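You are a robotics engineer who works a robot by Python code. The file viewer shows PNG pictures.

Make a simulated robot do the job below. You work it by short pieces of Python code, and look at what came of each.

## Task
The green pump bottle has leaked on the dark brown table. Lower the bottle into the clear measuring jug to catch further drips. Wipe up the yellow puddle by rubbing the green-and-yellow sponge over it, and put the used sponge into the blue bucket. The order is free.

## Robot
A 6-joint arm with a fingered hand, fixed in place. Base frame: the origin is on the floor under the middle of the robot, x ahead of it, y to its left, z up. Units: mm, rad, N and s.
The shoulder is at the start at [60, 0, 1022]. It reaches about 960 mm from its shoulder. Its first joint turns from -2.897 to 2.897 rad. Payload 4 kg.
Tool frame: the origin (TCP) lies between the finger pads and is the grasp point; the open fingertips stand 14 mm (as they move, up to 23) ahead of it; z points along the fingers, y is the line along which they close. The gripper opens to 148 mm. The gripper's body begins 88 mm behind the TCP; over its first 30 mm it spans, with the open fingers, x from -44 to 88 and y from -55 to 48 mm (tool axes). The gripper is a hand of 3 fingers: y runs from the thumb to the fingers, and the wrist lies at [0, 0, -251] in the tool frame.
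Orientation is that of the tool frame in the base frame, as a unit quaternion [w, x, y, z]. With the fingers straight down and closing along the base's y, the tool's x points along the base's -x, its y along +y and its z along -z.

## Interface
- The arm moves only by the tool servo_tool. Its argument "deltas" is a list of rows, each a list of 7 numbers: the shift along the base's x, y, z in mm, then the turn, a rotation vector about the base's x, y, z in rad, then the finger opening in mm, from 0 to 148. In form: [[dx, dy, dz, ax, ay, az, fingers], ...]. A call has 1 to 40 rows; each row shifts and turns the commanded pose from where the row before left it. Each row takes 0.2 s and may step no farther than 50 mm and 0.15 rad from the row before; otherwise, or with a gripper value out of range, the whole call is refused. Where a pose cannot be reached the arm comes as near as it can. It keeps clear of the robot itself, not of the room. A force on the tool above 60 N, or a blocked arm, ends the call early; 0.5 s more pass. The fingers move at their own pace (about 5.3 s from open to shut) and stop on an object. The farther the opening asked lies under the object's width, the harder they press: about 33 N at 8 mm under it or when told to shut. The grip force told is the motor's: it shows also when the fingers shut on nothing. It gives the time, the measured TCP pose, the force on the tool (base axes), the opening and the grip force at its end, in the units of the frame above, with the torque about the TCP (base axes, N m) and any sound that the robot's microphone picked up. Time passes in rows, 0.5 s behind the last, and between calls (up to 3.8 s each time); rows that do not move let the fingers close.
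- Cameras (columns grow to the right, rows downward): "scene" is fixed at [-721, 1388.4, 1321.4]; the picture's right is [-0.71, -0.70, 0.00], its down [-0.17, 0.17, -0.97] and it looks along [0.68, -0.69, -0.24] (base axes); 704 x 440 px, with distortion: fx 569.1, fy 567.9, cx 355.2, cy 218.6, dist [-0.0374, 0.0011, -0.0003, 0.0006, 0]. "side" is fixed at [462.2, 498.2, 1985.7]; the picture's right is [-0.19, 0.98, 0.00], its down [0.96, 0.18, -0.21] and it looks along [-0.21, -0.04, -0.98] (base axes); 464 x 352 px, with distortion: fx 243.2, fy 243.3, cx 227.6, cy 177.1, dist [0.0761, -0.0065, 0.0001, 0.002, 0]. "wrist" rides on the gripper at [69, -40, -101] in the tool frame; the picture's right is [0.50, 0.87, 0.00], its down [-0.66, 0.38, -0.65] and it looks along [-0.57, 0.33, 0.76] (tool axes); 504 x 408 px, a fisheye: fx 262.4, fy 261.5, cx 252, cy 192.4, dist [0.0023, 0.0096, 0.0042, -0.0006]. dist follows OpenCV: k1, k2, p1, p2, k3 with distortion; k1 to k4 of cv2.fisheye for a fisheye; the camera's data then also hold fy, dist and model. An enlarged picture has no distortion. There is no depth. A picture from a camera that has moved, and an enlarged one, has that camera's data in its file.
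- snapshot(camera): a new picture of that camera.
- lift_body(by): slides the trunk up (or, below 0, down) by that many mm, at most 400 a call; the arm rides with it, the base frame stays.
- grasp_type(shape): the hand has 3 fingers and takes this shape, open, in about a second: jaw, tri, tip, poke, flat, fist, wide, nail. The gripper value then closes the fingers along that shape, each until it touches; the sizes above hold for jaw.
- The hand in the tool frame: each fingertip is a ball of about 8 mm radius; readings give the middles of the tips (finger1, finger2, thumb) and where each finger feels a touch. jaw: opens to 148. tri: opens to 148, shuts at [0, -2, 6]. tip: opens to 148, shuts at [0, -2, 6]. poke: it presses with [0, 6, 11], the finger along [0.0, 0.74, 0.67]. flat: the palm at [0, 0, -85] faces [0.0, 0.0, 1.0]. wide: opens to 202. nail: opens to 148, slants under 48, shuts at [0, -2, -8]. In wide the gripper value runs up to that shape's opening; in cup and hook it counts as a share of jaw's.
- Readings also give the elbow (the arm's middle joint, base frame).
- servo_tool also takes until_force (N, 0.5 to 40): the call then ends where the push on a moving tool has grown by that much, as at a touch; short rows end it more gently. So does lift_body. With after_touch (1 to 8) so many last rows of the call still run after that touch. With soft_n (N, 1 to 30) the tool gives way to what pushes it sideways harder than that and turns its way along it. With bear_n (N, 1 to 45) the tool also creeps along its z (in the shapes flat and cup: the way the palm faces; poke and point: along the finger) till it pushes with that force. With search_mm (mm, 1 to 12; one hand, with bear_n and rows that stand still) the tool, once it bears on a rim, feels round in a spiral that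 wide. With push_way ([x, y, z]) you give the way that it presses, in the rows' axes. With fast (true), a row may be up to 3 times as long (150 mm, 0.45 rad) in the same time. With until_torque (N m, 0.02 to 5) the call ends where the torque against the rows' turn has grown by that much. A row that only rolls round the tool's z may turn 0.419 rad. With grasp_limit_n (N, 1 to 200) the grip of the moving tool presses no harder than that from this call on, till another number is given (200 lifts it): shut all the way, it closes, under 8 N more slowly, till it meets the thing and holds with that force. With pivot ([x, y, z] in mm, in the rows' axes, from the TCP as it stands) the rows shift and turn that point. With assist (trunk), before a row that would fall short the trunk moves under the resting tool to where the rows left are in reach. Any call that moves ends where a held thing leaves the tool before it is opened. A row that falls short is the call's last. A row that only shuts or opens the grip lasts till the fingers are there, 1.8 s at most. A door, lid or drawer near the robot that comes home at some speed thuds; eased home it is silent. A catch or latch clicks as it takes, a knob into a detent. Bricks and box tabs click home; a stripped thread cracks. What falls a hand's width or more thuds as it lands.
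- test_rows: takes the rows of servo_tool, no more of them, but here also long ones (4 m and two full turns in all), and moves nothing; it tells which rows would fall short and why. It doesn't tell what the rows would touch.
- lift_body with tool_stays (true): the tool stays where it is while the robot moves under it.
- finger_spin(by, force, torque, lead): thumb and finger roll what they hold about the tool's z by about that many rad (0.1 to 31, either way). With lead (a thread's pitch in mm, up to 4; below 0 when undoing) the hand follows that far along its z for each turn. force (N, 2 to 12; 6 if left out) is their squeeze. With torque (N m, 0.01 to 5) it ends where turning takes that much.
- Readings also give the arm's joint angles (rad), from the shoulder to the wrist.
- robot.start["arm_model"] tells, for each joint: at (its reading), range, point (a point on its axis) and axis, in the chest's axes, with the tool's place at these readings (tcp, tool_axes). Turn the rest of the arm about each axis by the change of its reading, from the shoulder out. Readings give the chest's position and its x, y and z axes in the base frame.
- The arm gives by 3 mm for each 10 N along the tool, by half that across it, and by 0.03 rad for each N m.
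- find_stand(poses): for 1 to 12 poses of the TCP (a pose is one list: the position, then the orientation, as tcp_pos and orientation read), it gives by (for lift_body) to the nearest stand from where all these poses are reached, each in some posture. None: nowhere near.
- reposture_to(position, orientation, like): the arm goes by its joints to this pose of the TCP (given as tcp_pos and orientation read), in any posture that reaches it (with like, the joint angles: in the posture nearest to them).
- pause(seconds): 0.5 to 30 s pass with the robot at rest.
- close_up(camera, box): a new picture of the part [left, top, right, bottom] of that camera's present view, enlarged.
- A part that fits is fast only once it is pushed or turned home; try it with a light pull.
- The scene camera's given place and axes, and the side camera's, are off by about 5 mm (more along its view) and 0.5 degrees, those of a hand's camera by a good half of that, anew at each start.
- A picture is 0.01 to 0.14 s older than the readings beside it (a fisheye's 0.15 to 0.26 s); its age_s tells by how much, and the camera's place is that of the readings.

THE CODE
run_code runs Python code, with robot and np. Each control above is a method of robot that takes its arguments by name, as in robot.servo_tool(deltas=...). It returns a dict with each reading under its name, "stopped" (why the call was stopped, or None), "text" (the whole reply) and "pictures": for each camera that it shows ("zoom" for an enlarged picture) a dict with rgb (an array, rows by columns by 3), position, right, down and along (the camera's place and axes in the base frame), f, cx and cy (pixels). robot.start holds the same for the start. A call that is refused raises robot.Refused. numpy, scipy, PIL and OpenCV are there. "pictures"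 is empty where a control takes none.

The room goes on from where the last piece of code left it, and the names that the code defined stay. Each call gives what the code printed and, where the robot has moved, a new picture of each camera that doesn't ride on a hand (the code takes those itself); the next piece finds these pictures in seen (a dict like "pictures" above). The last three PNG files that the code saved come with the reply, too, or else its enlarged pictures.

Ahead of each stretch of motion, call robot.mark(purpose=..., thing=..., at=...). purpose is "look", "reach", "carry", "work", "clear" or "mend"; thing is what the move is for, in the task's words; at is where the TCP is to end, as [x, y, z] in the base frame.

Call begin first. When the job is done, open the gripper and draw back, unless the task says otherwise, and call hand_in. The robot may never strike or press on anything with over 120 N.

Request:
begin()

```text
The code runs in /workdir/runs/start0.
clock: 0.0
tcp_pos: [-224.3, 520.7, 1152.9]
orientation: [-0.001, 0.001, 1.0, 0.0]
force: [0.6, 0.7, 0.1]
torque: [0.01, -0.01, -0.01]
gripper_width: 147.9
finger_force: 0.0
shape: jaw
fingertips: [[71.0, 40.5, 5.5], [-70.8, 40.9, 5.9], [0.4, -82.0, 6.4]]
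joint angles: [-2.068, 0.813, 0.0, 0.41, -0.962, 2.473, -0.464]
elbow: [-90.9, 270.6, 1265.7]
trunk travel left (down, up): [-453.0, 137.0]
chest position: [-1.0, 1.9, 1021.6]
chest axes: [[1.0, 0.0004, 0.0012], [-0.0004, 1.0, -0.0016], [-0.0012, 0.0016, 1.0]]
at 0 s; pictures: scene, side
```

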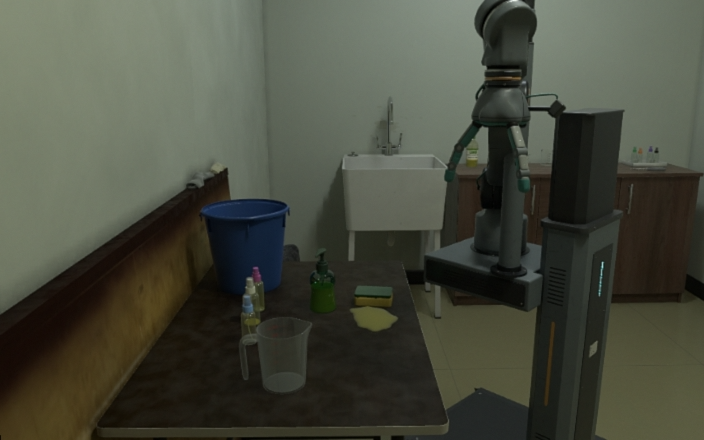

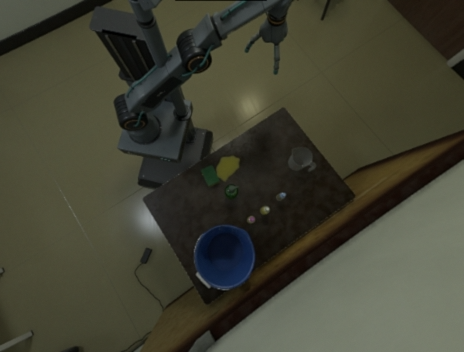

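```python
import numpy as np, cv2
from PIL import Image
print(robot.start.keys())
print(robot.start['arm_model'])
for k,p in robot.start['pictures'].items():
    print(k,{a:b for a,b in p.items() if a!='rgb'})
z1=robot.close_up(camera='scene',box=[190,180,430,420])
z2=robot.close_up(camera='side',box=[180,130,330,300])
for z in (z1,z2):
    p=z['pictures']['zoom']; print(z['text'],p['rgb'].shape,{a:b for a,b in p.items() if a!='rgb'})
```

```text
dict_keys(['stopped', 'text', 'clock', 'tcp_pos', 'orientation', 'force', 'torque', 'gripper_width', 'finger_force', 'shape', 'fingertips', 'joint angles', 'elbow', 'trunk travel left (down, up)', 'chest position', 'chest axes', 'pictures', 'arm_model'])
{'at': [-2.06839, 0.8142, 0.0, 0.4098, -0.9622, 2.47296, -0.46461], 'range': [[-2.86234, 2.86234], [-1.46608, 2.05949], [0.0, 0.0], [0.03491, 2.56563], [-2.86234, 2.86234], [-2.86234, 2.86234], [-3.00197, 3.00197]], 'point': [[61.0, -1.3, -165.6], [61.2, -1.6, 0.4], [20.5, 73.5, 81.4], [-86.9, 271.3, 242.9], [-125.5, 342.4, 312.3], [-220.6, 517.5, 384.8], [-220.9, 517.7, 314.8]], 'axis': [[-0.0012, 0.0016, -1.0], [-0.8787, -0.4773, 0.0003], [0.0, 0.0, 0.0], [-0.8787, -0.4773, 0.0003], [-0.4485, 0.8258, 0.3418], [-0.7754, 0.39, -0.4966], [-0.0034, 0.0025, -1.0]], 'slides': [False, False, False, False, False, False, False], 'tcp': [-221.5, 518.2, 134.1], 'tool_axes': [[-1.0, 0.0011, 0.0034], [0.0011, 1.0, 0.0025], [-0.0034, 0.0025, -1.0]]}
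scene {'position': array([-721. , 1388.4, 1321.4]), 'right': array([-0.7143, -0.6999,  0.    ]), 'down': array([-0.1655,  0.1689, -0.9716]), 'along': array([ 0.68  , -0.694 , -0.2365]), 'f': 569.1, 'cx': 355.2, 'cy': 218.6, 'fy': 567.9, 'dist': array([-0.0374,  0.0011, -0.0003,  0.0006,  0.    ]), 'model': 'radial', 'age_s': 0.071}
wrist {'position': array([-293.5,  481.7, 1254.6]), 'right': array([-4.988e-01,  8.667e-01, -8.000e-04]), 'down': array([0.6559, 0.3781, 0.6535]), 'along': array([ 0.5666,  0.3254, -0.757 ]), 'f': 262.4, 'cx': 252.0, 'cy': 192.4, 'fy': 261.5, 'dist': array([ 0.0023,  0.0096,  0.0042, -0.0006]), 'model': 'fisheye', 'age_s': 0.178}
side {'position': array([ 462.2,  498.2, 1985.7]), 'right': array([-0.1851,  0.9827,  0.    ]), 'down': array([ 0.9608,  0.1809, -0.2099]), 'along': array([-0.2063, -0.0388, -0.9777]), 'f': 243.2, 'cx': 227.6, 'cy': 177.1, 'fy': 243.3, 'dist': array([ 0.0761, -0.0065,  0.0001,  0.002 ,  0.    ]), 'model': 'radial', 'age_s': 0.129}
1.82 times; it has an f, cx and cy of its own (442, 704, 3) {'position': array([-721. , 1388.4, 1321.4]), 'right': array([-0.7143, -0.6999,  0.    ]), 'down': array([-0.1655,  0.1689, -0.9716]), 'along': array([ 0.68  , -0.694 , -0.2365]), 'f': 1036.9, 'cx': 435.3, 'cy': 70.6, 'age_s': 0.071}
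2.12 times; it has an f, cx and cy of its own (354, 464, 3) {'position': array([ 462.2,  498.2, 1985.7]), 'right': array([-0.1851,  0.9827,  0.    ]), 'down': array([ 0.9608,  0.1809, -0.2099]), 'along': array([-0.2063, -0.0388, -0.9777]), 'f': 515.0, 'cx': 175.6, 'cy': 99.2, 'age_s': 0.129}
at 0 s; pictures: 002_zoom.png, 003_zoom.png
```

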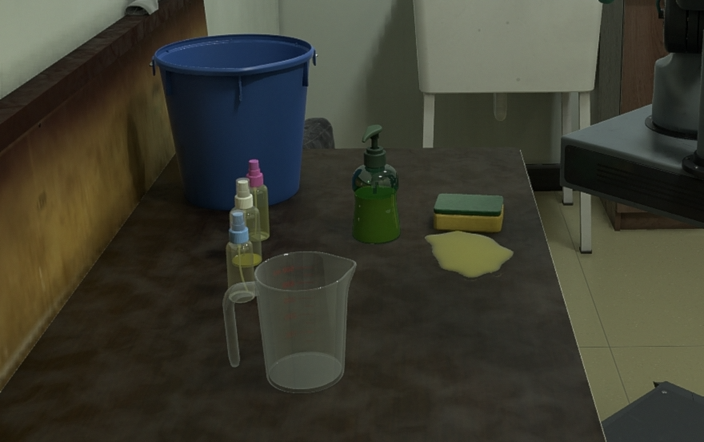

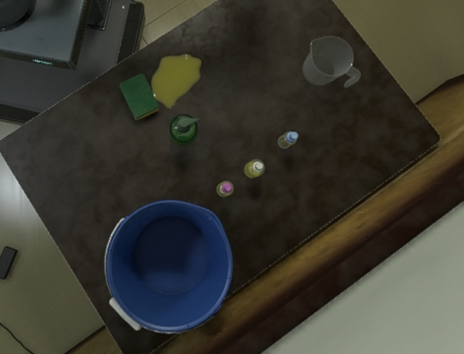

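```python
P={}
def zoom(name,cam,box,scale=None):
    z=robot.close_up(camera=cam,box=box); p=z['pictures']['zoom']; P[name]=p
    im=Image.fromarray(p['rgb'])
    if scale: im=im.resize((im.width*scale,im.height*scale),Image.LANCZOS)
    im.save(name+'.png'); print(name,z['text'],p['rgb'].shape,p['f'],p['cx'],p['cy'])
    return p
P['z1']=z1['pictures']['zoom'];P['z2']=z2['pictures']['zoom']
zoom('sA','scene',[295,240,415,340],2)
zoom('dA','side',[192,150,256,205],2)
Image.fromarray(robot.start['pictures']['wrist']['rgb']).resize((1008,816),Image.LANCZOS).save('w0.png')
```

```text
sA 4.40 times; it has an f, cx and cy of its own (442, 704, 3) 2501.4 352.8 -94.4
dA 6.46 times; it has an f, cx and cy of its own (354, 464, 3) 1570.4 255.2 174.6
at 0 s; pictures: sA.png, dA.png, w0.png
```

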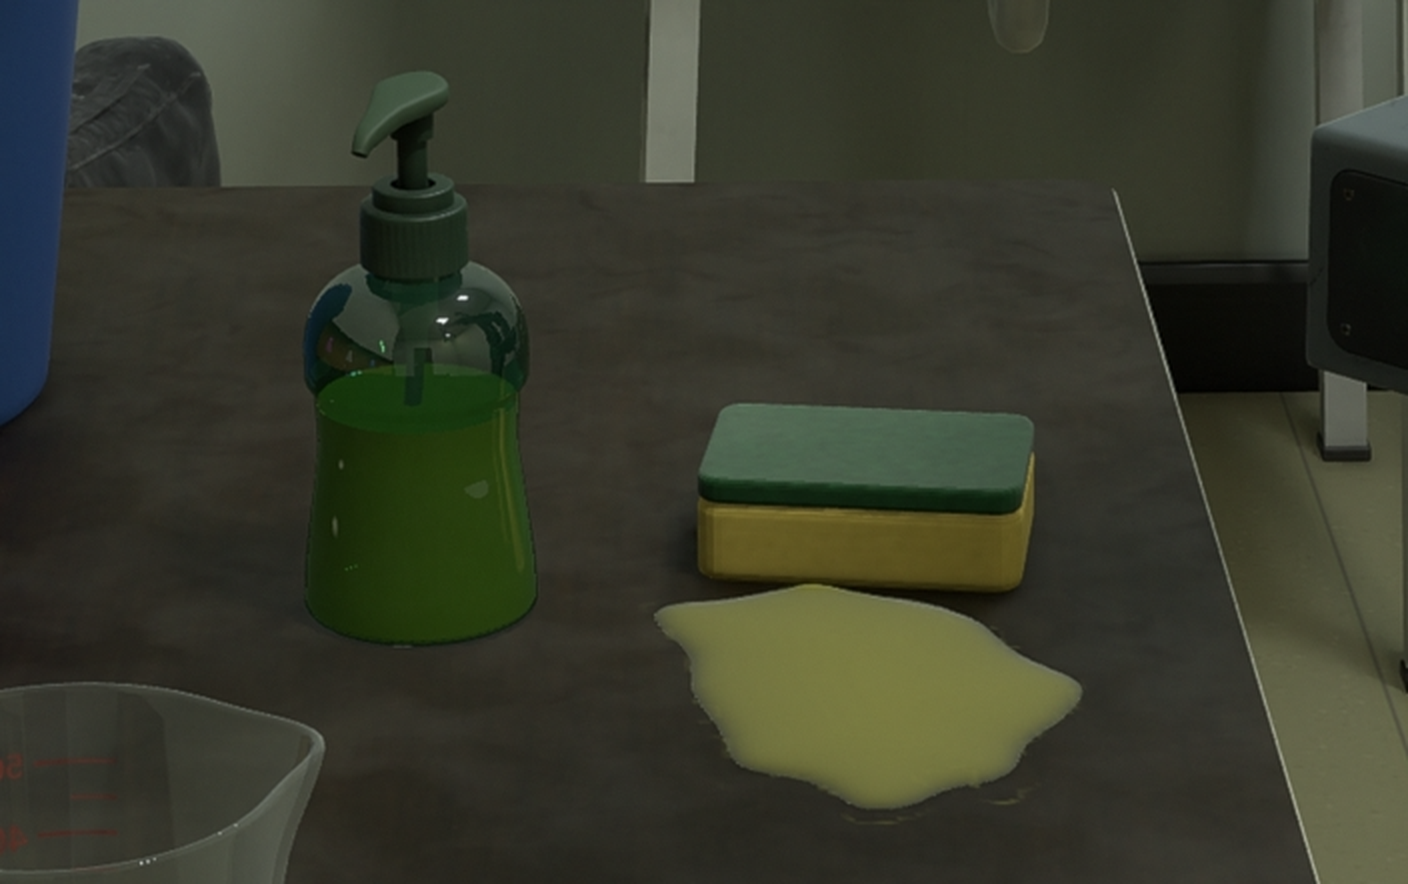

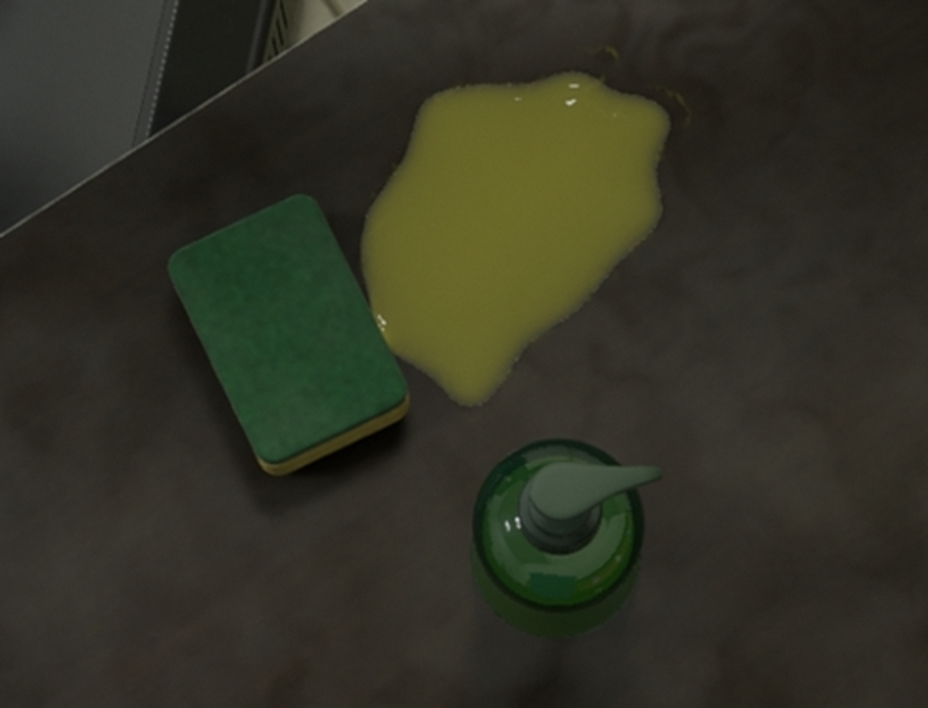

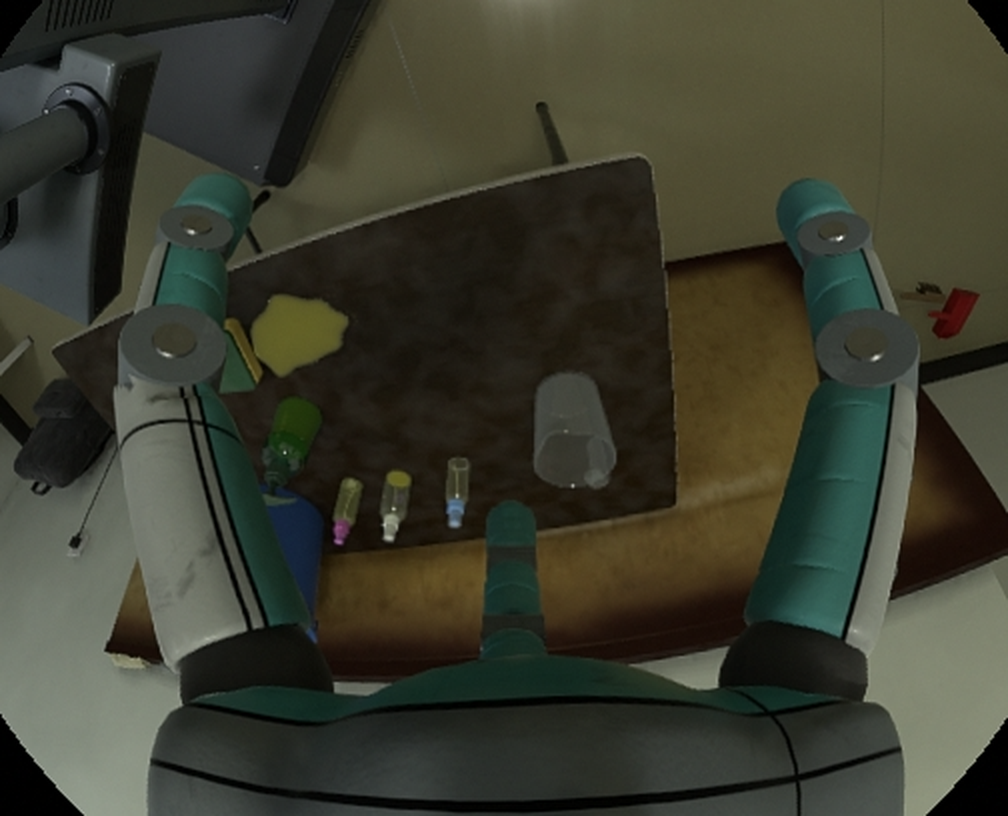

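```python
zoom('sJ','scene',[220,295,340,400],2)
zoom('dJ','side',[272,135,336,185],2)
zoom('dB','side',[180,218,270,298],2)
```

```text
sJ 4.15 times; it has an f, cx and cy of its own (442, 704, 3) 2361.7 665.9 -318.0
dJ 7.12 times; it has an f, cx and cy of its own (354, 464, 3) 1731.9 -304.8 298.0
dB 4.54 times; it has an f, cx and cy of its own (354, 464, 3) 1105.2 243.9 -185.1
at 0 s; pictures: sJ.png, dJ.png, dB.png
```

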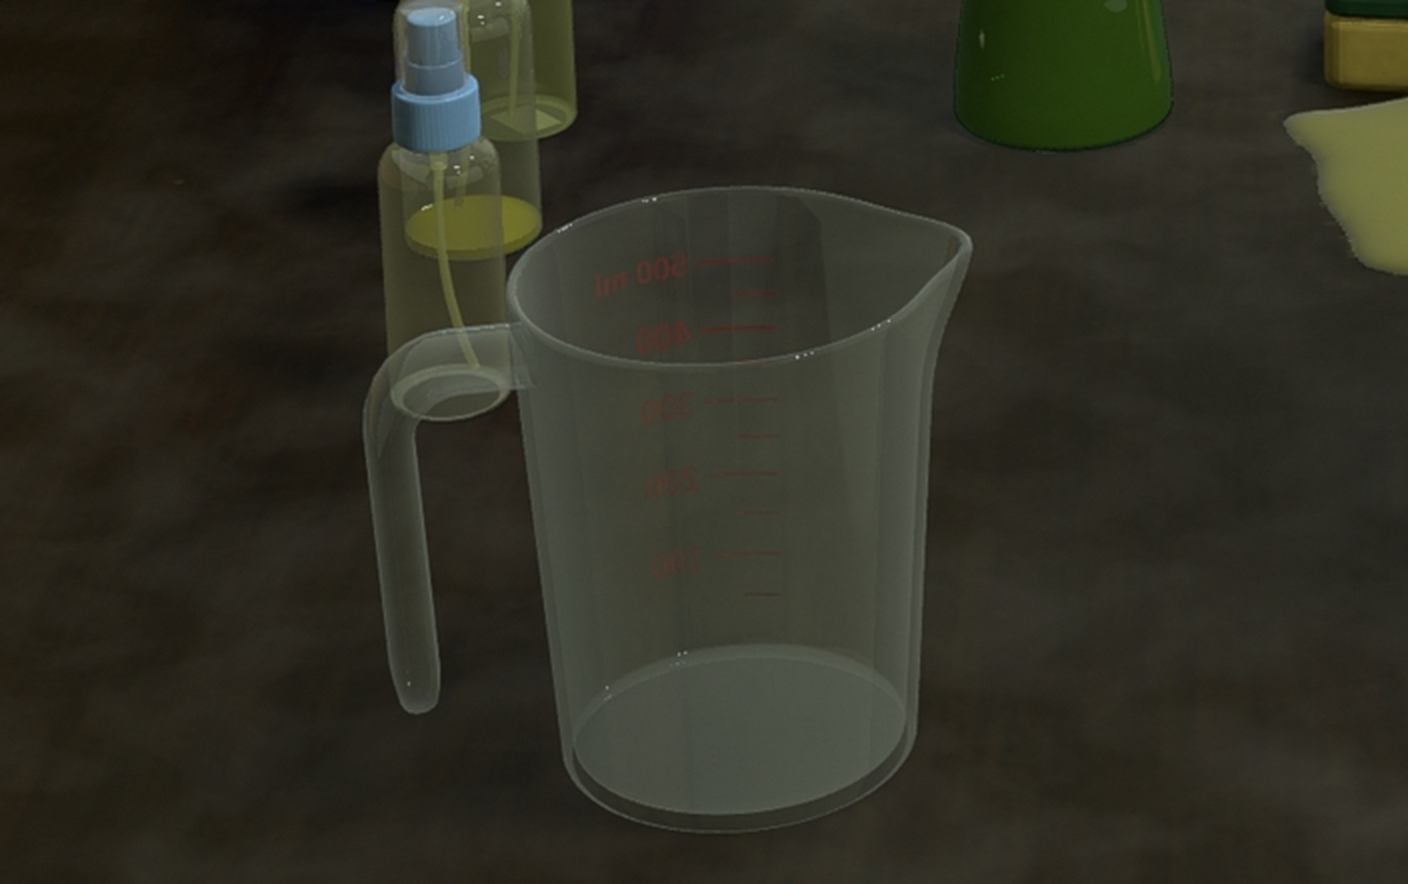

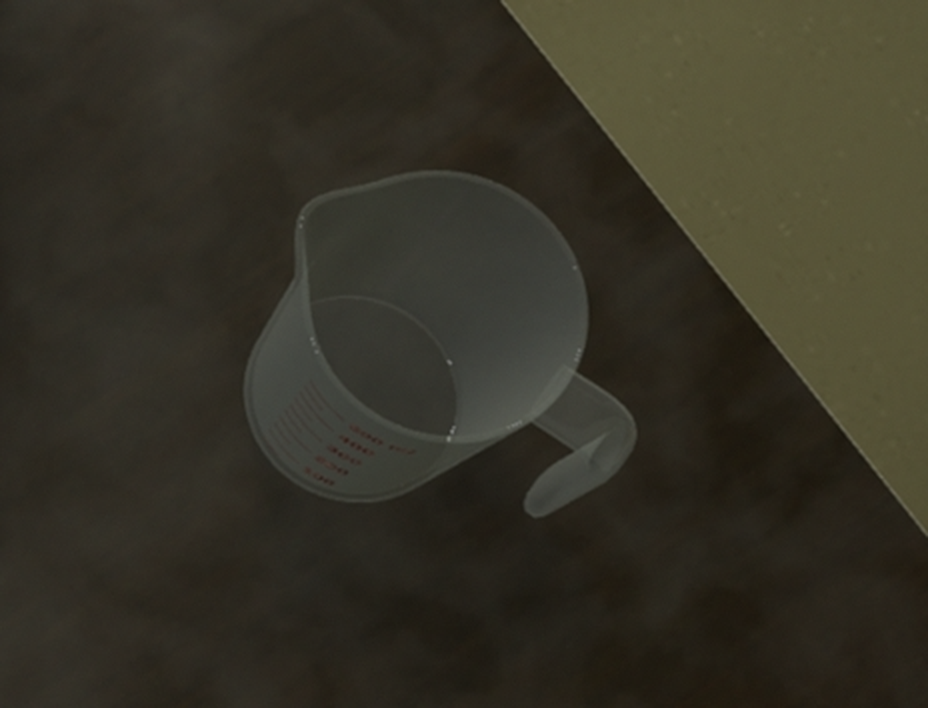

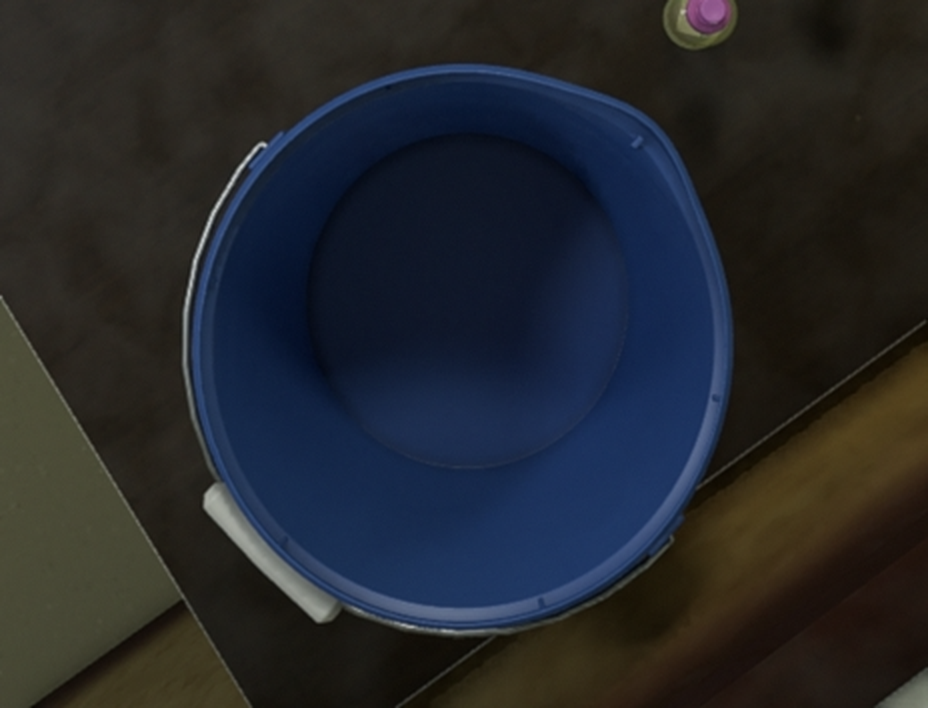

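```python
from scipy.spatial.transform import Rotation as Rot
from scipy.optimize import least_squares
P['w0']=robot.start['pictures']['wrist'];P['s0']=robot.start['pictures']['scene'];P['d0']=robot.start['pictures']['side']
def axes(p):
    M=np.array([p['right'],p['down'],p['along']],float).T
    U,_,V=np.linalg.svd(M); return U@V
def ray(p,u,v,s=2):
    if isinstance(p,str): p=P[p]
    u=(u+0.5)/s-0.5; v=(v+0.5)/s-0.5
    K=np.array([[p['f'],0,p['cx']],[0,p.get('fy',p['f']),p['cy']],[0,0,1.]])
    pt=np.array([[[u,v]]],float)
    if p.get('model')=='fisheye': x,y=cv2.fisheye.undistortPoints(pt,K,np.array(p['dist'],float))[0,0]
    elif p.get('model')=='radial': x,y=cv2.undistortPoints(pt,K,np.array(p['dist'],float))[0,0]
    else: x,y=(u-K[0,2])/K[0,0],(v-K[1,2])/K[1,1]
    d=axes(p)@np.array([x,y,1]); return np.array(p['position'],float),d/np.linalg.norm(d)
def proj(p,X,s=2):
    if isinstance(p,str): p=P[p]
    X=np.atleast_2d(np.array(X,float)); c=(X-p['position'])@axes(p)
    K=np.array([[p['f'],0,p['cx']],[0,p.get('fy',p['f']),p['cy']],[0,0,1.]])
    if p.get('model')=='fisheye': uv=cv2.fisheye.projectPoints(c.reshape(-1,1,3),np.zeros(3),np.zeros(3),K,np.array(p['dist'],float))[0].reshape(-1,2)
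    else: uv=cv2.projectPoints(c,np.zeros(3),np.zeros(3),K,np.array(p.get('dist',np.zeros(5)),float))[0].reshape(-1,2)
    return (uv+0.5)*s-0.5
def tri(*obs):
    A=np.zeros((3,3));b=np.zeros(3);rs=[ray(*o) for o in obs]
    for o,d in rs:
        M=np.eye(3)-np.outer(d,d);A+=M;b+=M@o
    X=np.linalg.solve(A,b)
    return X.round(1),[round(float(np.linalg.norm(np.cross(X-o,d))),1) for o,d in rs]
def onz(p,u,v,z,s=2):
    o,d=ray(p,u,v,s); return (o+d*(z-o[2])/d[2])
print('puddle tip',tri(('sA',657,615),('dA',470,405)),tri(('sA',657,615),('dA',470,405),('w0',281,376)))
print('puddle tip2',tri(('sA',1081,690),('dA',428,97)),tri(('sA',1081,690),('dA',428,97),('w0',274,295)))
print('puddle 3',tri(('sA',870,808),('dA',664,110)),tri(('sA',870,808),('dA',664,110),('w0',348,319)))
print('nozzle',tri(('sA',357,150),('dA',660,472)))
print('pump top',tri(('sA',415,80),('dA',558,488)))
print('spout',tri(('sJ',968,240),('dJ',303,208)))
print('handle end',tri(('sJ',417,708),('dJ',535,508)))
print('jug bottom c',tri(('sJ',740,735),('dJ',355,395)))
print('sponge top corners')
for a,b in [((697,478),(412,398)),((1026,490),(308,188)),((1036,416),(163,260)),((722,403),(265,470))]:
    print(tri(('sA',)+a,('dA',)+b))
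print('table corners',tri(('s0',447,427,1),('d0',284,107,1),('w0',650,155)), tri(('s0',95,428,1),('d0',356,199,1),('w0',677,505)),tri(('s0',404,263,1),('d0',143,199,1),('w0',52,348)))
```

```text
puddle tip (array([228.7, 438.2, 756.8]), [0.8, 0.8]) (array([226.6, 435.6, 751.1]), [6.5, 1.7, 7.2])
puddle tip2 (array([105.9, 396.7, 758. ]), [0.3, 0.3]) (array([103.1, 394.5, 753.3]), [5.6, 2.5, 6.8])
puddle 3 (array([ 94.7, 493. , 758.7]), [1.1, 1.1]) (array([ 92.1, 490.3, 753.4]), [6.6, 1.9, 7.5])
nozzle (array([268.1, 515.1, 905.4]), [0.8, 0.8])
pump top (array([281.7, 481.2, 915.3]), [0.6, 0.6])
spout (array([ 38.9, 731.4, 871.9]), [0.2, 0.2])
handle end (array([ 98.7, 847.1, 776.8]), [0.8, 0.8])
jug bottom c (array([ 63.2, 783.1, 758.1]), [0.2, 0.2])
sponge top corners
(array([235.7, 416.3, 790.5]), [0.4, 0.4])
(array([160.1, 359.4, 791.3]), [1.2, 1.2])
(array([199.1, 309.4, 790.3]), [1.0, 1.0])
(array([274.1, 366.1, 790.2]), [0.1, 0.1])
table corners (array([-243.2,  676.5,  750.5]), [3.5, 3.7, 5.9]) (array([ 187.1, 1098.8,  743.1]), [5.4, 5.2, 7.0]) (array([385.9,  40.3, 745.5]), [6.9, 9.0, 5.8])
at 0 s; pictures: none, as the robot has not moved
```

```python
zoom('sF','scene',[430,130,550,205],2)
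zoom('dF','side',[230,20,305,80],2)
zoom('wA','wrist',[100,130,200,260],2)
print({a:b for a,b in P['wA'].items() if a!='rgb'})
def Rq(q): return Rot.from_quat([q[1],q[2],q[3],q[0]])
def tips(r): return np.array(r['tcp_pos'])+Rq(r['orientation']).apply(np.array(r['fingertips']))
T0=tips(robot.start);print(T0); print(proj('sF',T0),proj('dF',T0),proj('w0',T0))
```

```text
sF 5.82 times; it has an f, cx and cy of its own (442, 704, 3) 3312.7 -435.5 519.8
dF 6.17 times; it has an f, cx and cy of its own (354, 464, 3) 1500.5 -8.5 941.8
wA 3.35 times; it has an f, cx and cy of its own (504, 504, 3) 878.6 634.2 241.3
{'position': array([-293.5,  481.7, 1254.6]), 'right': array([-4.988e-01,  8.667e-01, -8.000e-04]), 'down': array([0.6559, 0.3781, 0.6535]), 'along': array([ 0.5666,  0.3254, -0.757 ]), 'f': 878.6, 'cx': 634.2, 'cy': 241.3, 'age_s': 0.178}
[[-295.22971614  561.34192972 1147.54192972]
 [-153.43028334  561.45833028 1146.85833028]
 [-224.87679805  438.7009768  1146.5009768 ]]
[[1141.47656384  738.00024907]
 [ 276.71106867  616.32765498]
 [1110.39558051  576.64481549]] [[606.97671044 217.85988088]
 [542.84597028 600.7670799 ]
 [197.13285883 344.72455008]] [[801.17538799 212.15785784]
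 [502.7041538  526.26883361]
 [204.89530178 210.18045384]]
at 0 s; pictures: sF.png, dF.png, wA.png
```

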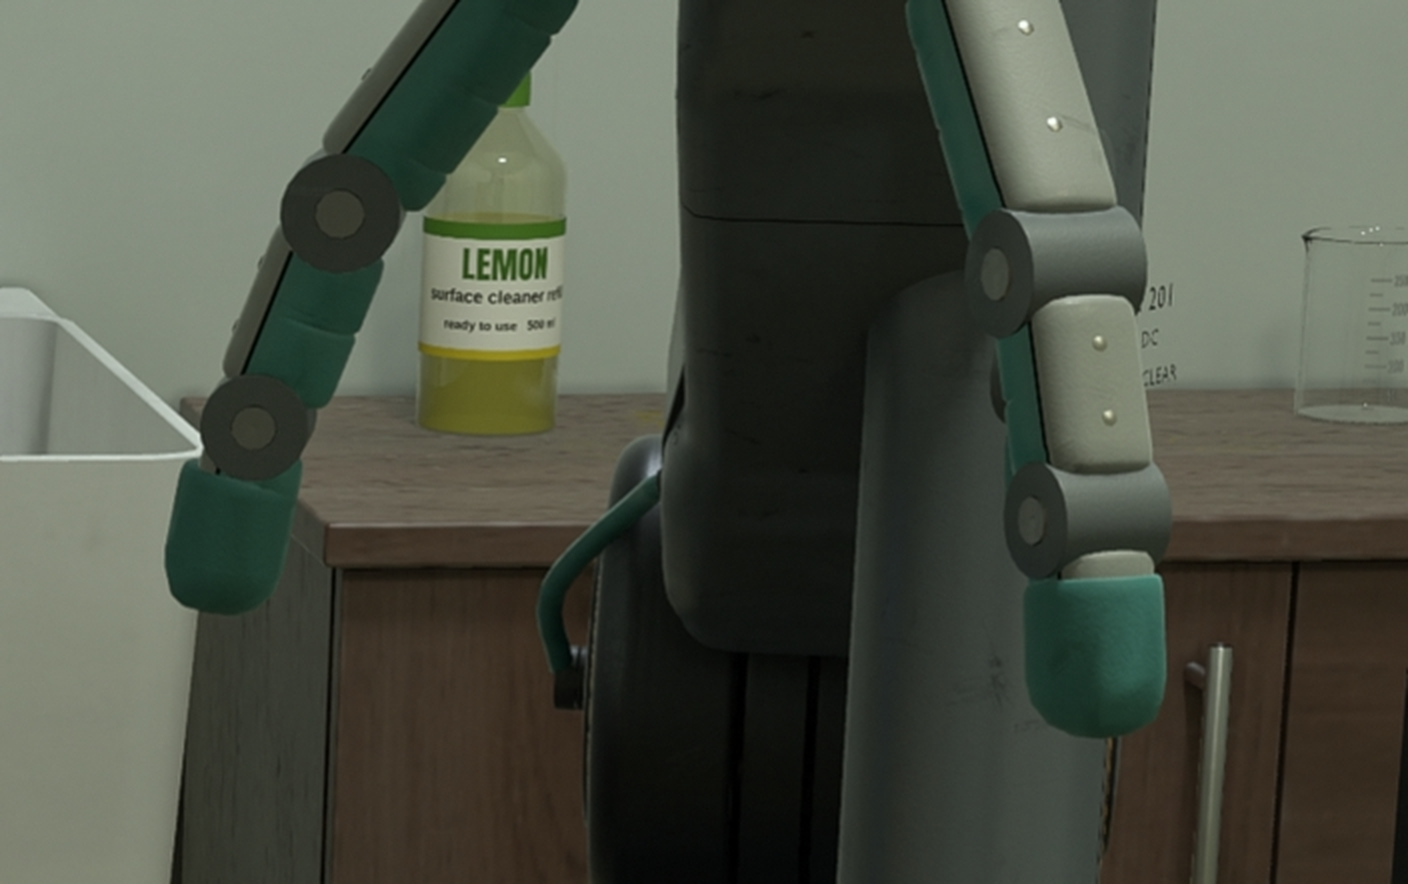

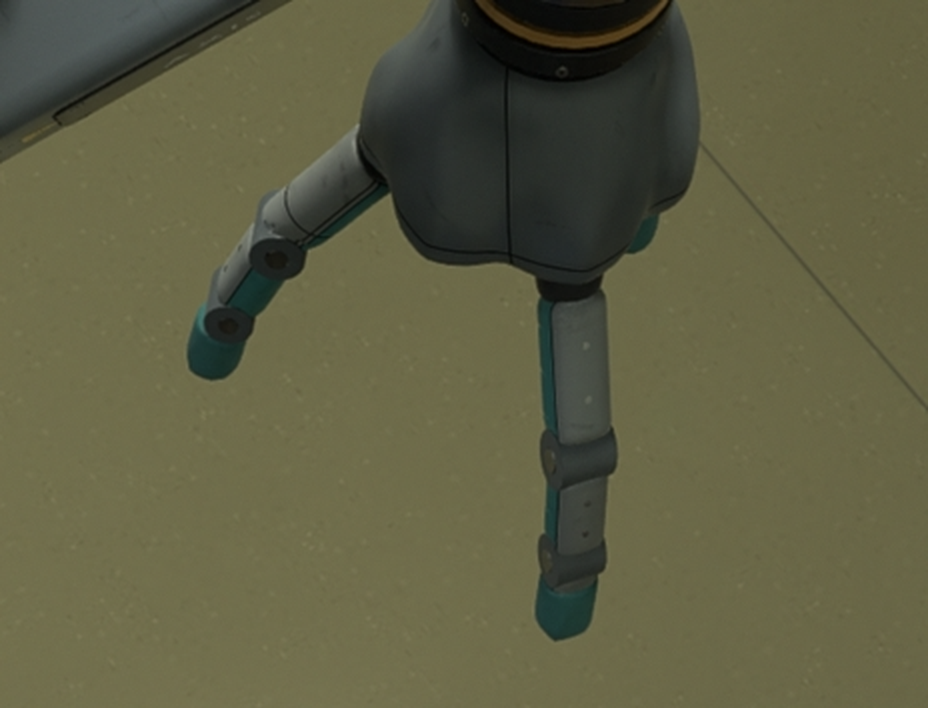

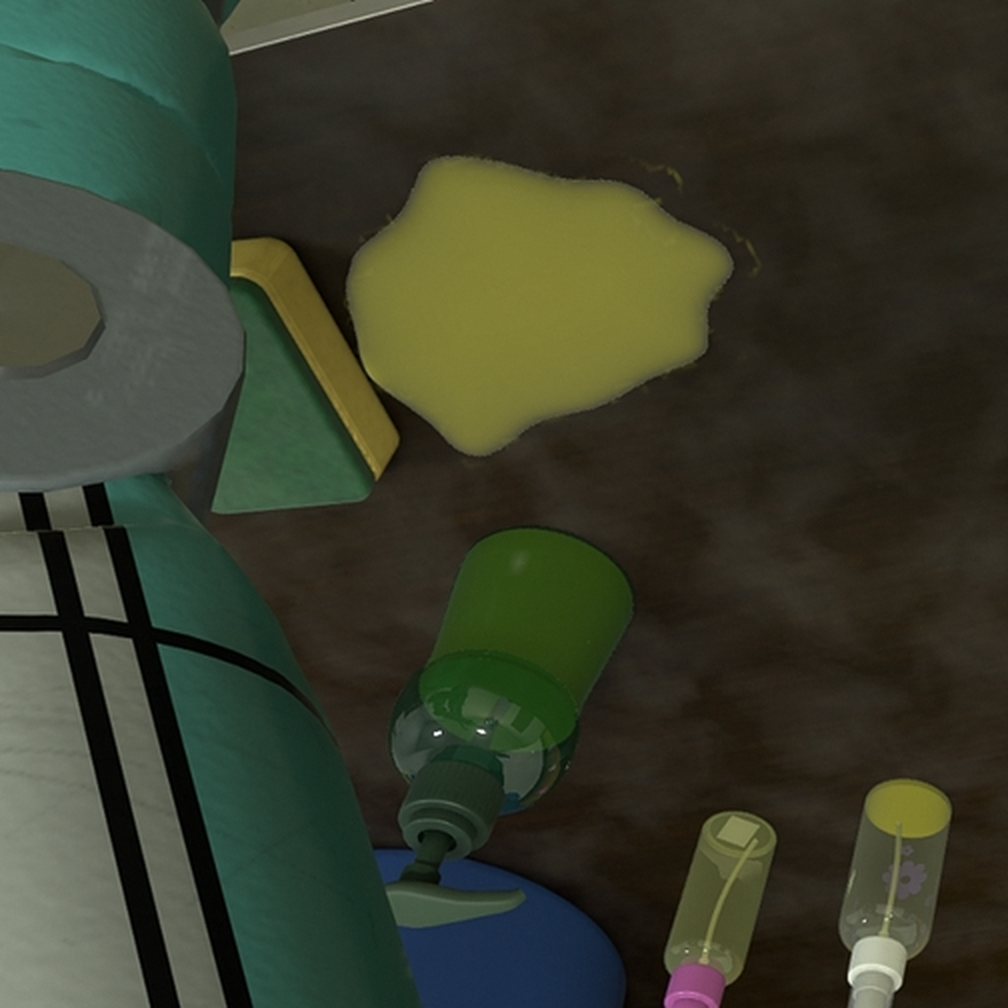

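```python
zoom('wJ','wrist',[215,175,345,275],2)
zoom('sB','scene',[190,190,300,320],2)
zoom('dS','side',[240,180,300,230],2)
```

```text
wJ 3.63 times; it has an f, cx and cy of its own (504, 504, 3) 951.3 139.4 122.4
sB 3.37 times; it has an f, cx and cy of its own (442, 704, 3) 1920.6 725.3 96.9
dS 7.12 times; it has an f, cx and cy of its own (354, 464, 3) 1731.9 -67.6 -20.6
at 0 s; pictures: wJ.png, sB.png, dS.png
```

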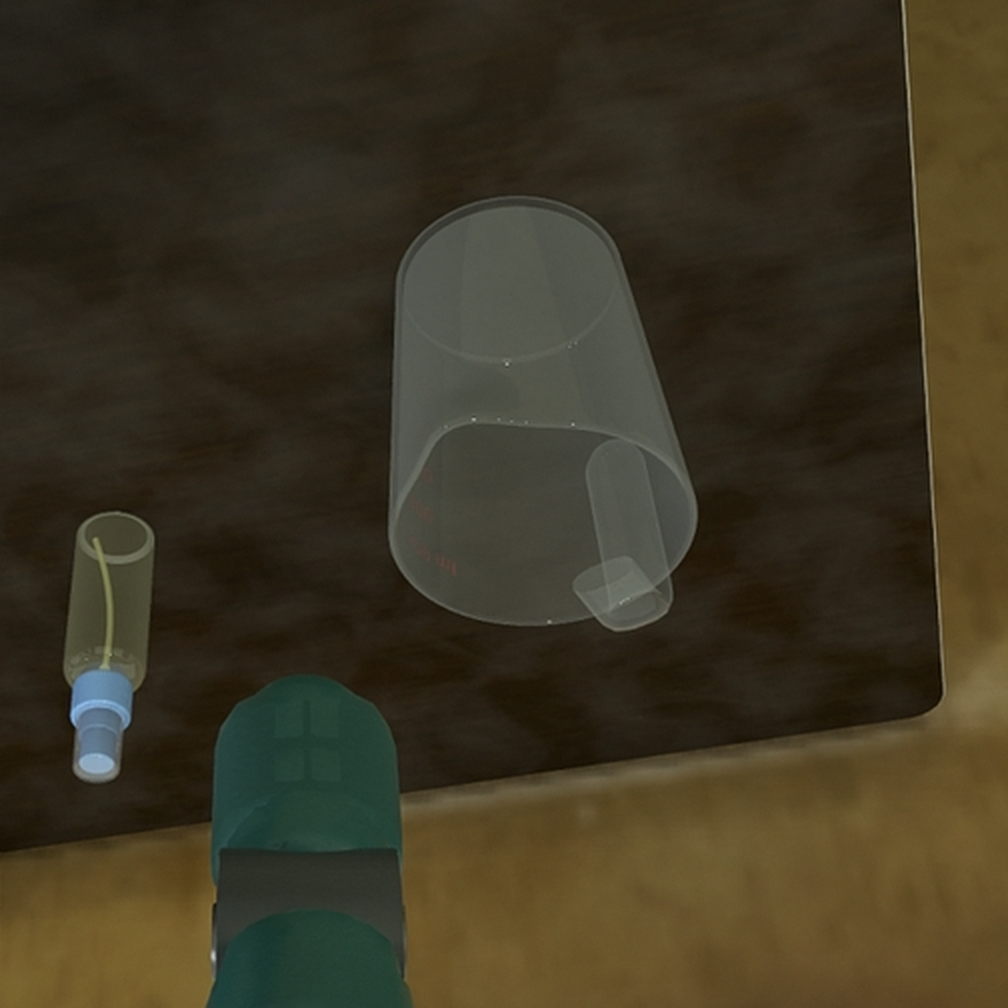

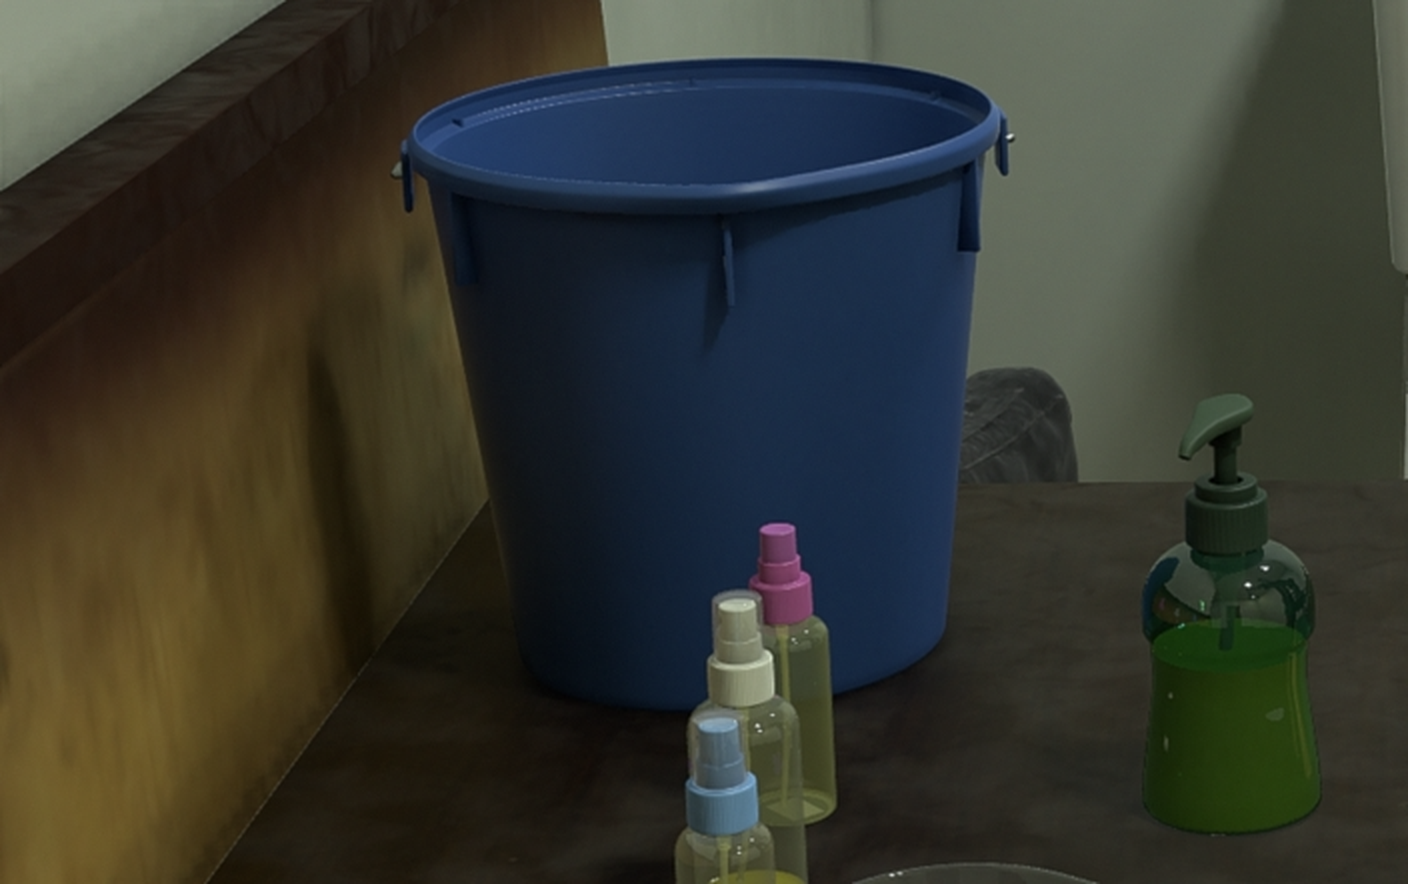

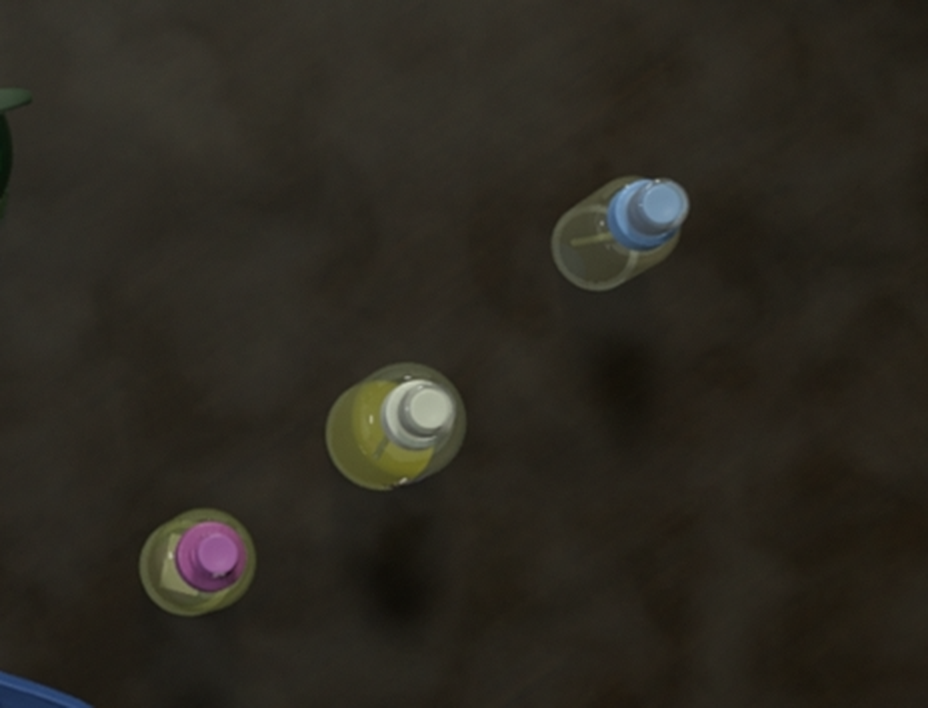

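```python
RAW={k:dict(v) for k,v in P.items()}
def camof(n): return {'s':0,'d':1,'w':2}[n[0]]
def corr(p,c):
    A=axes(p); q=dict(p); q['position']=np.array(p['position'],float)+A@c[:3]
    B=A@Rot.from_rotvec(c[3:]).as_matrix(); q['right'],q['down'],q['along']=B.T; return q
OBS={
'p1':[('sA',657,615),('dA',470,405),('wA',476,457)],
'p2':[('sA',1081,690),('dA',430,95),('wA',436,158)],
'p3':[('sA',875,808),('dA',664,108),('wA',733,262)],
'drop':[('sA',1022,798),('dA',612,49),('wA',676,173)],
'nozzle':[('sA',357,150),('dA',660,472),('wA',524,897)],
'spout':[('sJ',968,240),('dJ',303,208),('wJ',460,421)],
'jb':[('sJ',740,735),('dJ',355,396),('wJ',510,285)],
'blue':[('sJ',430,17),('dS',660,206),('wJ',96,764)],
'blueb':[('sJ',450,393),('dS',597,246),('wJ',116,537)],
'white':[('sB',737,605),('dS',430,409),('w0',390,535)],
'pink':[('sB',777,528),('dS',216,553),('w0',339,540)],
'yel':[('sJ',473,222),('wA',908,810)],
'sp1':[('sA',697,478),('dA',412,398),('wA',375,502)],
'sp2':[('sA',1026,490),('dA',308,188)],
'sp3':[('sA',1036,416),('dA',163,260)],
'sp4':[('sA',722,403),('dA',265,470)],
'bk1':[('sB',1011,137),('dB',260,145)],
'bk2':[('sB',396,170),('dB',672,540)],
}
KNOWN=[(T0[0],('sF',1095,680)),(T0[1],('sF',222,560)),(T0[2],('dF',214,355)),(T0[1],('dF',563,612)),(T0[1],('wJ',307,757)),(T0[0],('w0',810,208)),(T0[2],('w0',217,204))]
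names=list(OBS)
X0=np.array([tri(*OBS[n])[0] for n in names])
def angres(p,u,v,X):
    o,d=ray(p,u,v); e=X-o; e=e-d*(e@d); A=axes(p); return np.array([e@A[:,0],e@A[:,1]])
def res(x):
    C=x[:18].reshape(3,6); X=x[18:].reshape(-1,3); r=[]
    for n,Xi in zip(names,X):
        for (pn,u,v) in OBS[n]: r+=list(angres(corr(RAW[pn],C[camof(pn)]),u,v,Xi)/(1.5 if pn=='w0' or n in('p1','p2','p3','spout') else 0.7))
    for Xi,(pn,u,v) in KNOWN: r+=list(angres(corr(RAW[pn],C[camof(pn)]),u,v,Xi)/1.0)
    for i,s in enumerate([1,1,.55]): r+=list(C[i]/(s*np.array([3,3,6,.006,.006,.006])))
    zs=X[:4,2]; r+=list((zs-zs.mean())/0.7)
    return np.array(r)
sol=least_squares(res,np.r_[np.zeros(18),X0.ravel()],x_scale=np.r_[np.tile([1,1,1,.001,.001,.001],3),np.ones(X0.size)])
C=sol.x[:18].reshape(3,6);np.set_printoptions(suppress=True,precision=4);print(C,np.sqrt((sol.fun**2).mean()),np.abs(sol.fun).max())
for n,X in zip(names,sol.x[18:].reshape(-1,3)): print(n,X.round(1))
for k in RAW:
    if k[0] in 'sdw': P[k]=corr(RAW[k],C[camof(k)])
```

```text
[[ 3.7634  3.282   8.5247 -0.0033  0.0045  0.0051]
 [-3.236  -0.3529  1.7192  0.0036 -0.0037  0.003 ]
 [-2.504   0.979  -2.2068  0.0004 -0.0014 -0.0008]] 0.6580925416590073 2.5726655612760316
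p1 [223.7 430.3 750.8]
p2 [100.1 389.  751.1]
p3 [ 89.3 485.3 751.4]
drop [ 65.8 457.8 751.5]
nozzle [263.5 506.6 897.4]
spout [ 33.5 725.6 865.9]
jb [ 59.7 775.6 752.4]
blue [254.9 716.4 857.1]
blueb [254.  716.6 750.9]
white [334.3 651.3 859.9]
pink [392.5 591.2 859.6]
yel [334.7 650.9 753.3]
sp1 [231.  407.5 782.3]
sp2 [154.9 350.5 782.5]
sp3 [193.9 300.  781. ]
sp4 [269.4 356.7 781.2]
bk1 [495.8 391.7 957.5]
bk2 [626.5 602.  958.8]
at 0 s; pictures: none, as the robot has not moved
```

```python
ZT=750.
print('collar top c',tri(('sA',413,184),('wA',436,837)), onz('dA',558,488,908))
print('body',onz('dA',558.5,523,835), 'base',onz('dA',555,560,753))
Bxy=tri(('sA',413,184),('wA',436,837))[0][:2]
def onaxisplane(pn,u,v,xy):
    o,d=ray(pn,u,v); n=np.r_[xy-o[:2],0];n/=np.linalg.norm(n); t=((np.r_[xy,0]-o)@n)/(d@n); X=o+t*d
    s=np.array([n[1],-n[0],0]); return round((X-np.r_[xy,0])@s,1),round(X[2],1)
for nm,a,b in [('head top',(378,84),(448,84)),('head low',(392,132),(433,132)),('stem',(398,160),(427,160)),('ring top',(373,184),(454,184)),('collar top',(360,207),(467,207)),('collar bot',(361,265),(468,265)),('shoulder',(303,350),(529,350)),('waist',(315,430),(518,430)),('base',(304,598),(538,598))]:
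    print(nm,onaxisplane('sA',*a,Bxy),onaxisplane('sA',*b,Bxy))
def fitcircle(obs,x0):
    def r(x):
        out=[]
        th=np.linspace(0,2*np.pi,1441)
        Cc=np.c_[x[0]+x[3]*np.cos(th),x[1]+x[3]*np.sin(th),np.full_like(th,x[2])]
        for pn,u,v in obs:
            o,d=ray(pn,u,v); X=onz(pn,u,v,x[2]); rad=np.r_[X[:2]-x[:2],0]; rr=np.linalg.norm(rad); rad/=rr
            t=np.array([-rad[1],rad[0],0]); n=np.cross(t,d); n/=np.linalg.norm(n)
            out.append((rr-x[3])*abs(n@rad))
        return out
    s=least_squares(r,x0); return s.x.round(1),np.round(s.fun,1)
print('jug rim',fitcircle([('sJ',510,295),('sJ',565,229),('sJ',650,200),('sJ',740,188),('sJ',560,343),('sJ',680,365),('sJ',800,356),('dJ',450,173),('dJ',530,205),('dJ',576,268),('dJ',578,355),('dJ',515,425),('dJ',450,439),('dJ',370,412),('wJ',392,535),('wJ',440,600),('wJ',549,623),('wJ',695,520),('wJ',665,457)],[60,776,866,47]))
print('jug floor',fitcircle([('sJ',574,750),('sJ',905,718),('sJ',720,813),('sJ',750,657),('sJ',620,795),('sJ',850,780),('dJ',350,297),('dJ',450,363),('dJ',410,318),('wJ',507,361),('wJ',405,290),('wJ',615,280),('wJ',510,207)],[60,776,752,38]))
print('bucket rim',fitcircle([('dB',460,65),('dB',330,100),('dB',193,350),('dB',260,540),('dB',460,627),('dB',620,570),('dB',732,360),('sB',410,143),('sB',1000,112),('sB',720,58),('sB',550,80),('sB',900,68)],[560,497,970,120]))
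print('bucket floor',[onz('dB',u,v,755).round(0) for u,v in [(470,133),(308,300),(470,468),(630,300)]])
im=P['dA']['rgb'].astype(int); m=((im[...,0]-im[...,2]>35)&(im[...,0]>75)).astype(np.uint8)
cs,_=cv2.findContours(m,cv2.RETR_EXTERNAL,cv2.CHAIN_APPROX_NONE); c=max(cs,key=len)[:,0]
PUD=np.array([onz('dA',u,v,751,1) for u,v in c])
print(PUD.min(0),PUD.max(0))
TC=[onz('d0',u,v,ZT,1) for u,v in [(284,107),(356,199),(207,304),(143,199)]];print(np.round(TC))
print('edge',onz('dA',0,237,ZT),onz('dA',367,0,ZT))
```

```text
collar top c (array([278.3, 472.8, 875.8]), [0.3, 0.3]) [277.1878 472.4453 908.    ]
body [277.5251 473.4654 835.    ] base [279.1614 473.236  753.    ]
head top (np.float64(-9.4), np.float64(905.8)) (np.float64(10.2), np.float64(905.3))
head low (np.float64(-5.8), np.float64(891.6)) (np.float64(5.7), np.float64(891.3))
stem (np.float64(-4.3), np.float64(883.3)) (np.float64(3.9), np.float64(883.1))
ring top (np.float64(-11.4), np.float64(876.4)) (np.float64(11.4), np.float64(875.8))
collar top (np.float64(-15.2), np.float64(869.6)) (np.float64(15.0), np.float64(868.9))
collar bot (np.float64(-15.3), np.float64(852.4)) (np.float64(15.0), np.float64(851.6))
shoulder (np.float64(-32.2), np.float64(827.4)) (np.float64(31.9), np.float64(825.7))
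waist (np.float64(-29.4), np.float64(803.1)) (np.float64(28.5), np.float64(801.5))
base (np.float64(-33.7), np.float64(751.9)) (np.float64(33.6), np.float64(749.9))
jug rim (array([ 59.6, 775.5, 866.4,  46.7]), array([ 0.4, -0.2, -0.2,  0.2, -0.2, -0.5, -0. , -0.1, -0. , -0.1,  0.1,
        0.1,  0.1, -0.2,  0.3, -0.5,  0.1,  0. ,  0.2]))
jug floor (array([ 59.7, 775.5, 753.7,  37. ]), array([ 0.7,  0.6, -0.7, -2.1, -0.3, -1.2,  0.6,  0.5, -0.3, -0.2,  0.5,
       -0.2, -0.1]))
bucket rim (array([560.1, 496.5, 972.3, 117.9]), array([-0.1,  0.2, -0.6,  1.5, -0.5, -1.1,  0.8,  0.3, -0.4,  1.1, -1.1,
        0.1]))
bucket floor [array([475., 482., 755.]), array([576., 413., 755.]), array([644., 514., 755.]), array([545., 582., 755.])]
[ 81.1194 374.6295 751.    ] [220.9896 487.1409 751.    ]
[[-244.  672.  750.]
 [ 191. 1088.  750.]
 [ 800.  456.  750.]
 [ 387.   40.  750.]]
edge [189.7363 228.0316 750.    ] [ 63.7227 355.0441 750.    ]
at 0 s; pictures: none, as the robot has not moved
```

```python
RD=Rot.from_quat([0,1,0,0])
def Ryaw(deg): return Rot.from_euler('z',deg,degrees=True)*RD
def q_of(R): x,y,z,w=R.as_quat(); return [w,x,y,z]
last=robot.start
def show(r):
    global last; last=r
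    for k in r:
        if k not in('text','pictures','chest axes','arm_model'): print(k,':',r[k])
def longrows(wps,r=None):
    r=r or last; p=np.array(r['tcp_pos']);R=Rq(r['orientation']);rows=[]
    for X,yaw,g in wps:
        R2=Ryaw(yaw); rows.append([*map(float,np.array(X)-p),*map(float,(R2*R.inv()).as_rotvec()),g]);p=np.array(X,float);R=R2
    return rows
w=[((278,473,950),22,60),((278,473,866),22,60),((278,473,1010),22,30),((60,775,1010),22,30),((60,775,868),22,30),((60,775,960),22,44),((207,348,860),-53,110),((207,348,774),-53,110),((70,480,774),-53,76),((200,450,1040),-53,76),((570,490,1040),-53,76),((570,490,785),-53,76),((570,490,1060),-53,76)]
print(robot.test_rows(deltas=longrows(w))['text'])
p=zoom('sH','scene',[440,40,590,200],2); P['sH']=corr(p,C[0])
print(proj('sH',[[-293.5,481.7,1254.6],[-224.3,520.7,1152.9],[-224.3,520.7,1252.9],[-224.3,520.7,1352.9]]))
```

```text
would fall short: row 1, 2, 3, 4, 5, 6, 7, 11, 12, 13 (row 1: the arm would meet the robot's body; short by 517.0 mm and 0.367 rad; no clear posture reaches the last pose from here; it does with the tool turned by [0.314, -0.419, 0.0] rad about the base axes; with assist the robot looks for a place from which the rows are in reach)
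fingertips at the last pose, as now bent (base frame): [[561.0, 571.0, 1055.0], [647.0, 458.0, 1055.0], [506.0, 440.0, 1055.0]]
sH 2.73 times; it has an f, cx and cy of its own (442, 704, 3) 1551.6 -86.7 492.4
[[898.4183 426.8329]
 [605.9271 752.7987]
 [624.3346 429.1884]
 [643.6969  88.7902]]
at 0 s; pictures: scene, side, sH.png
```

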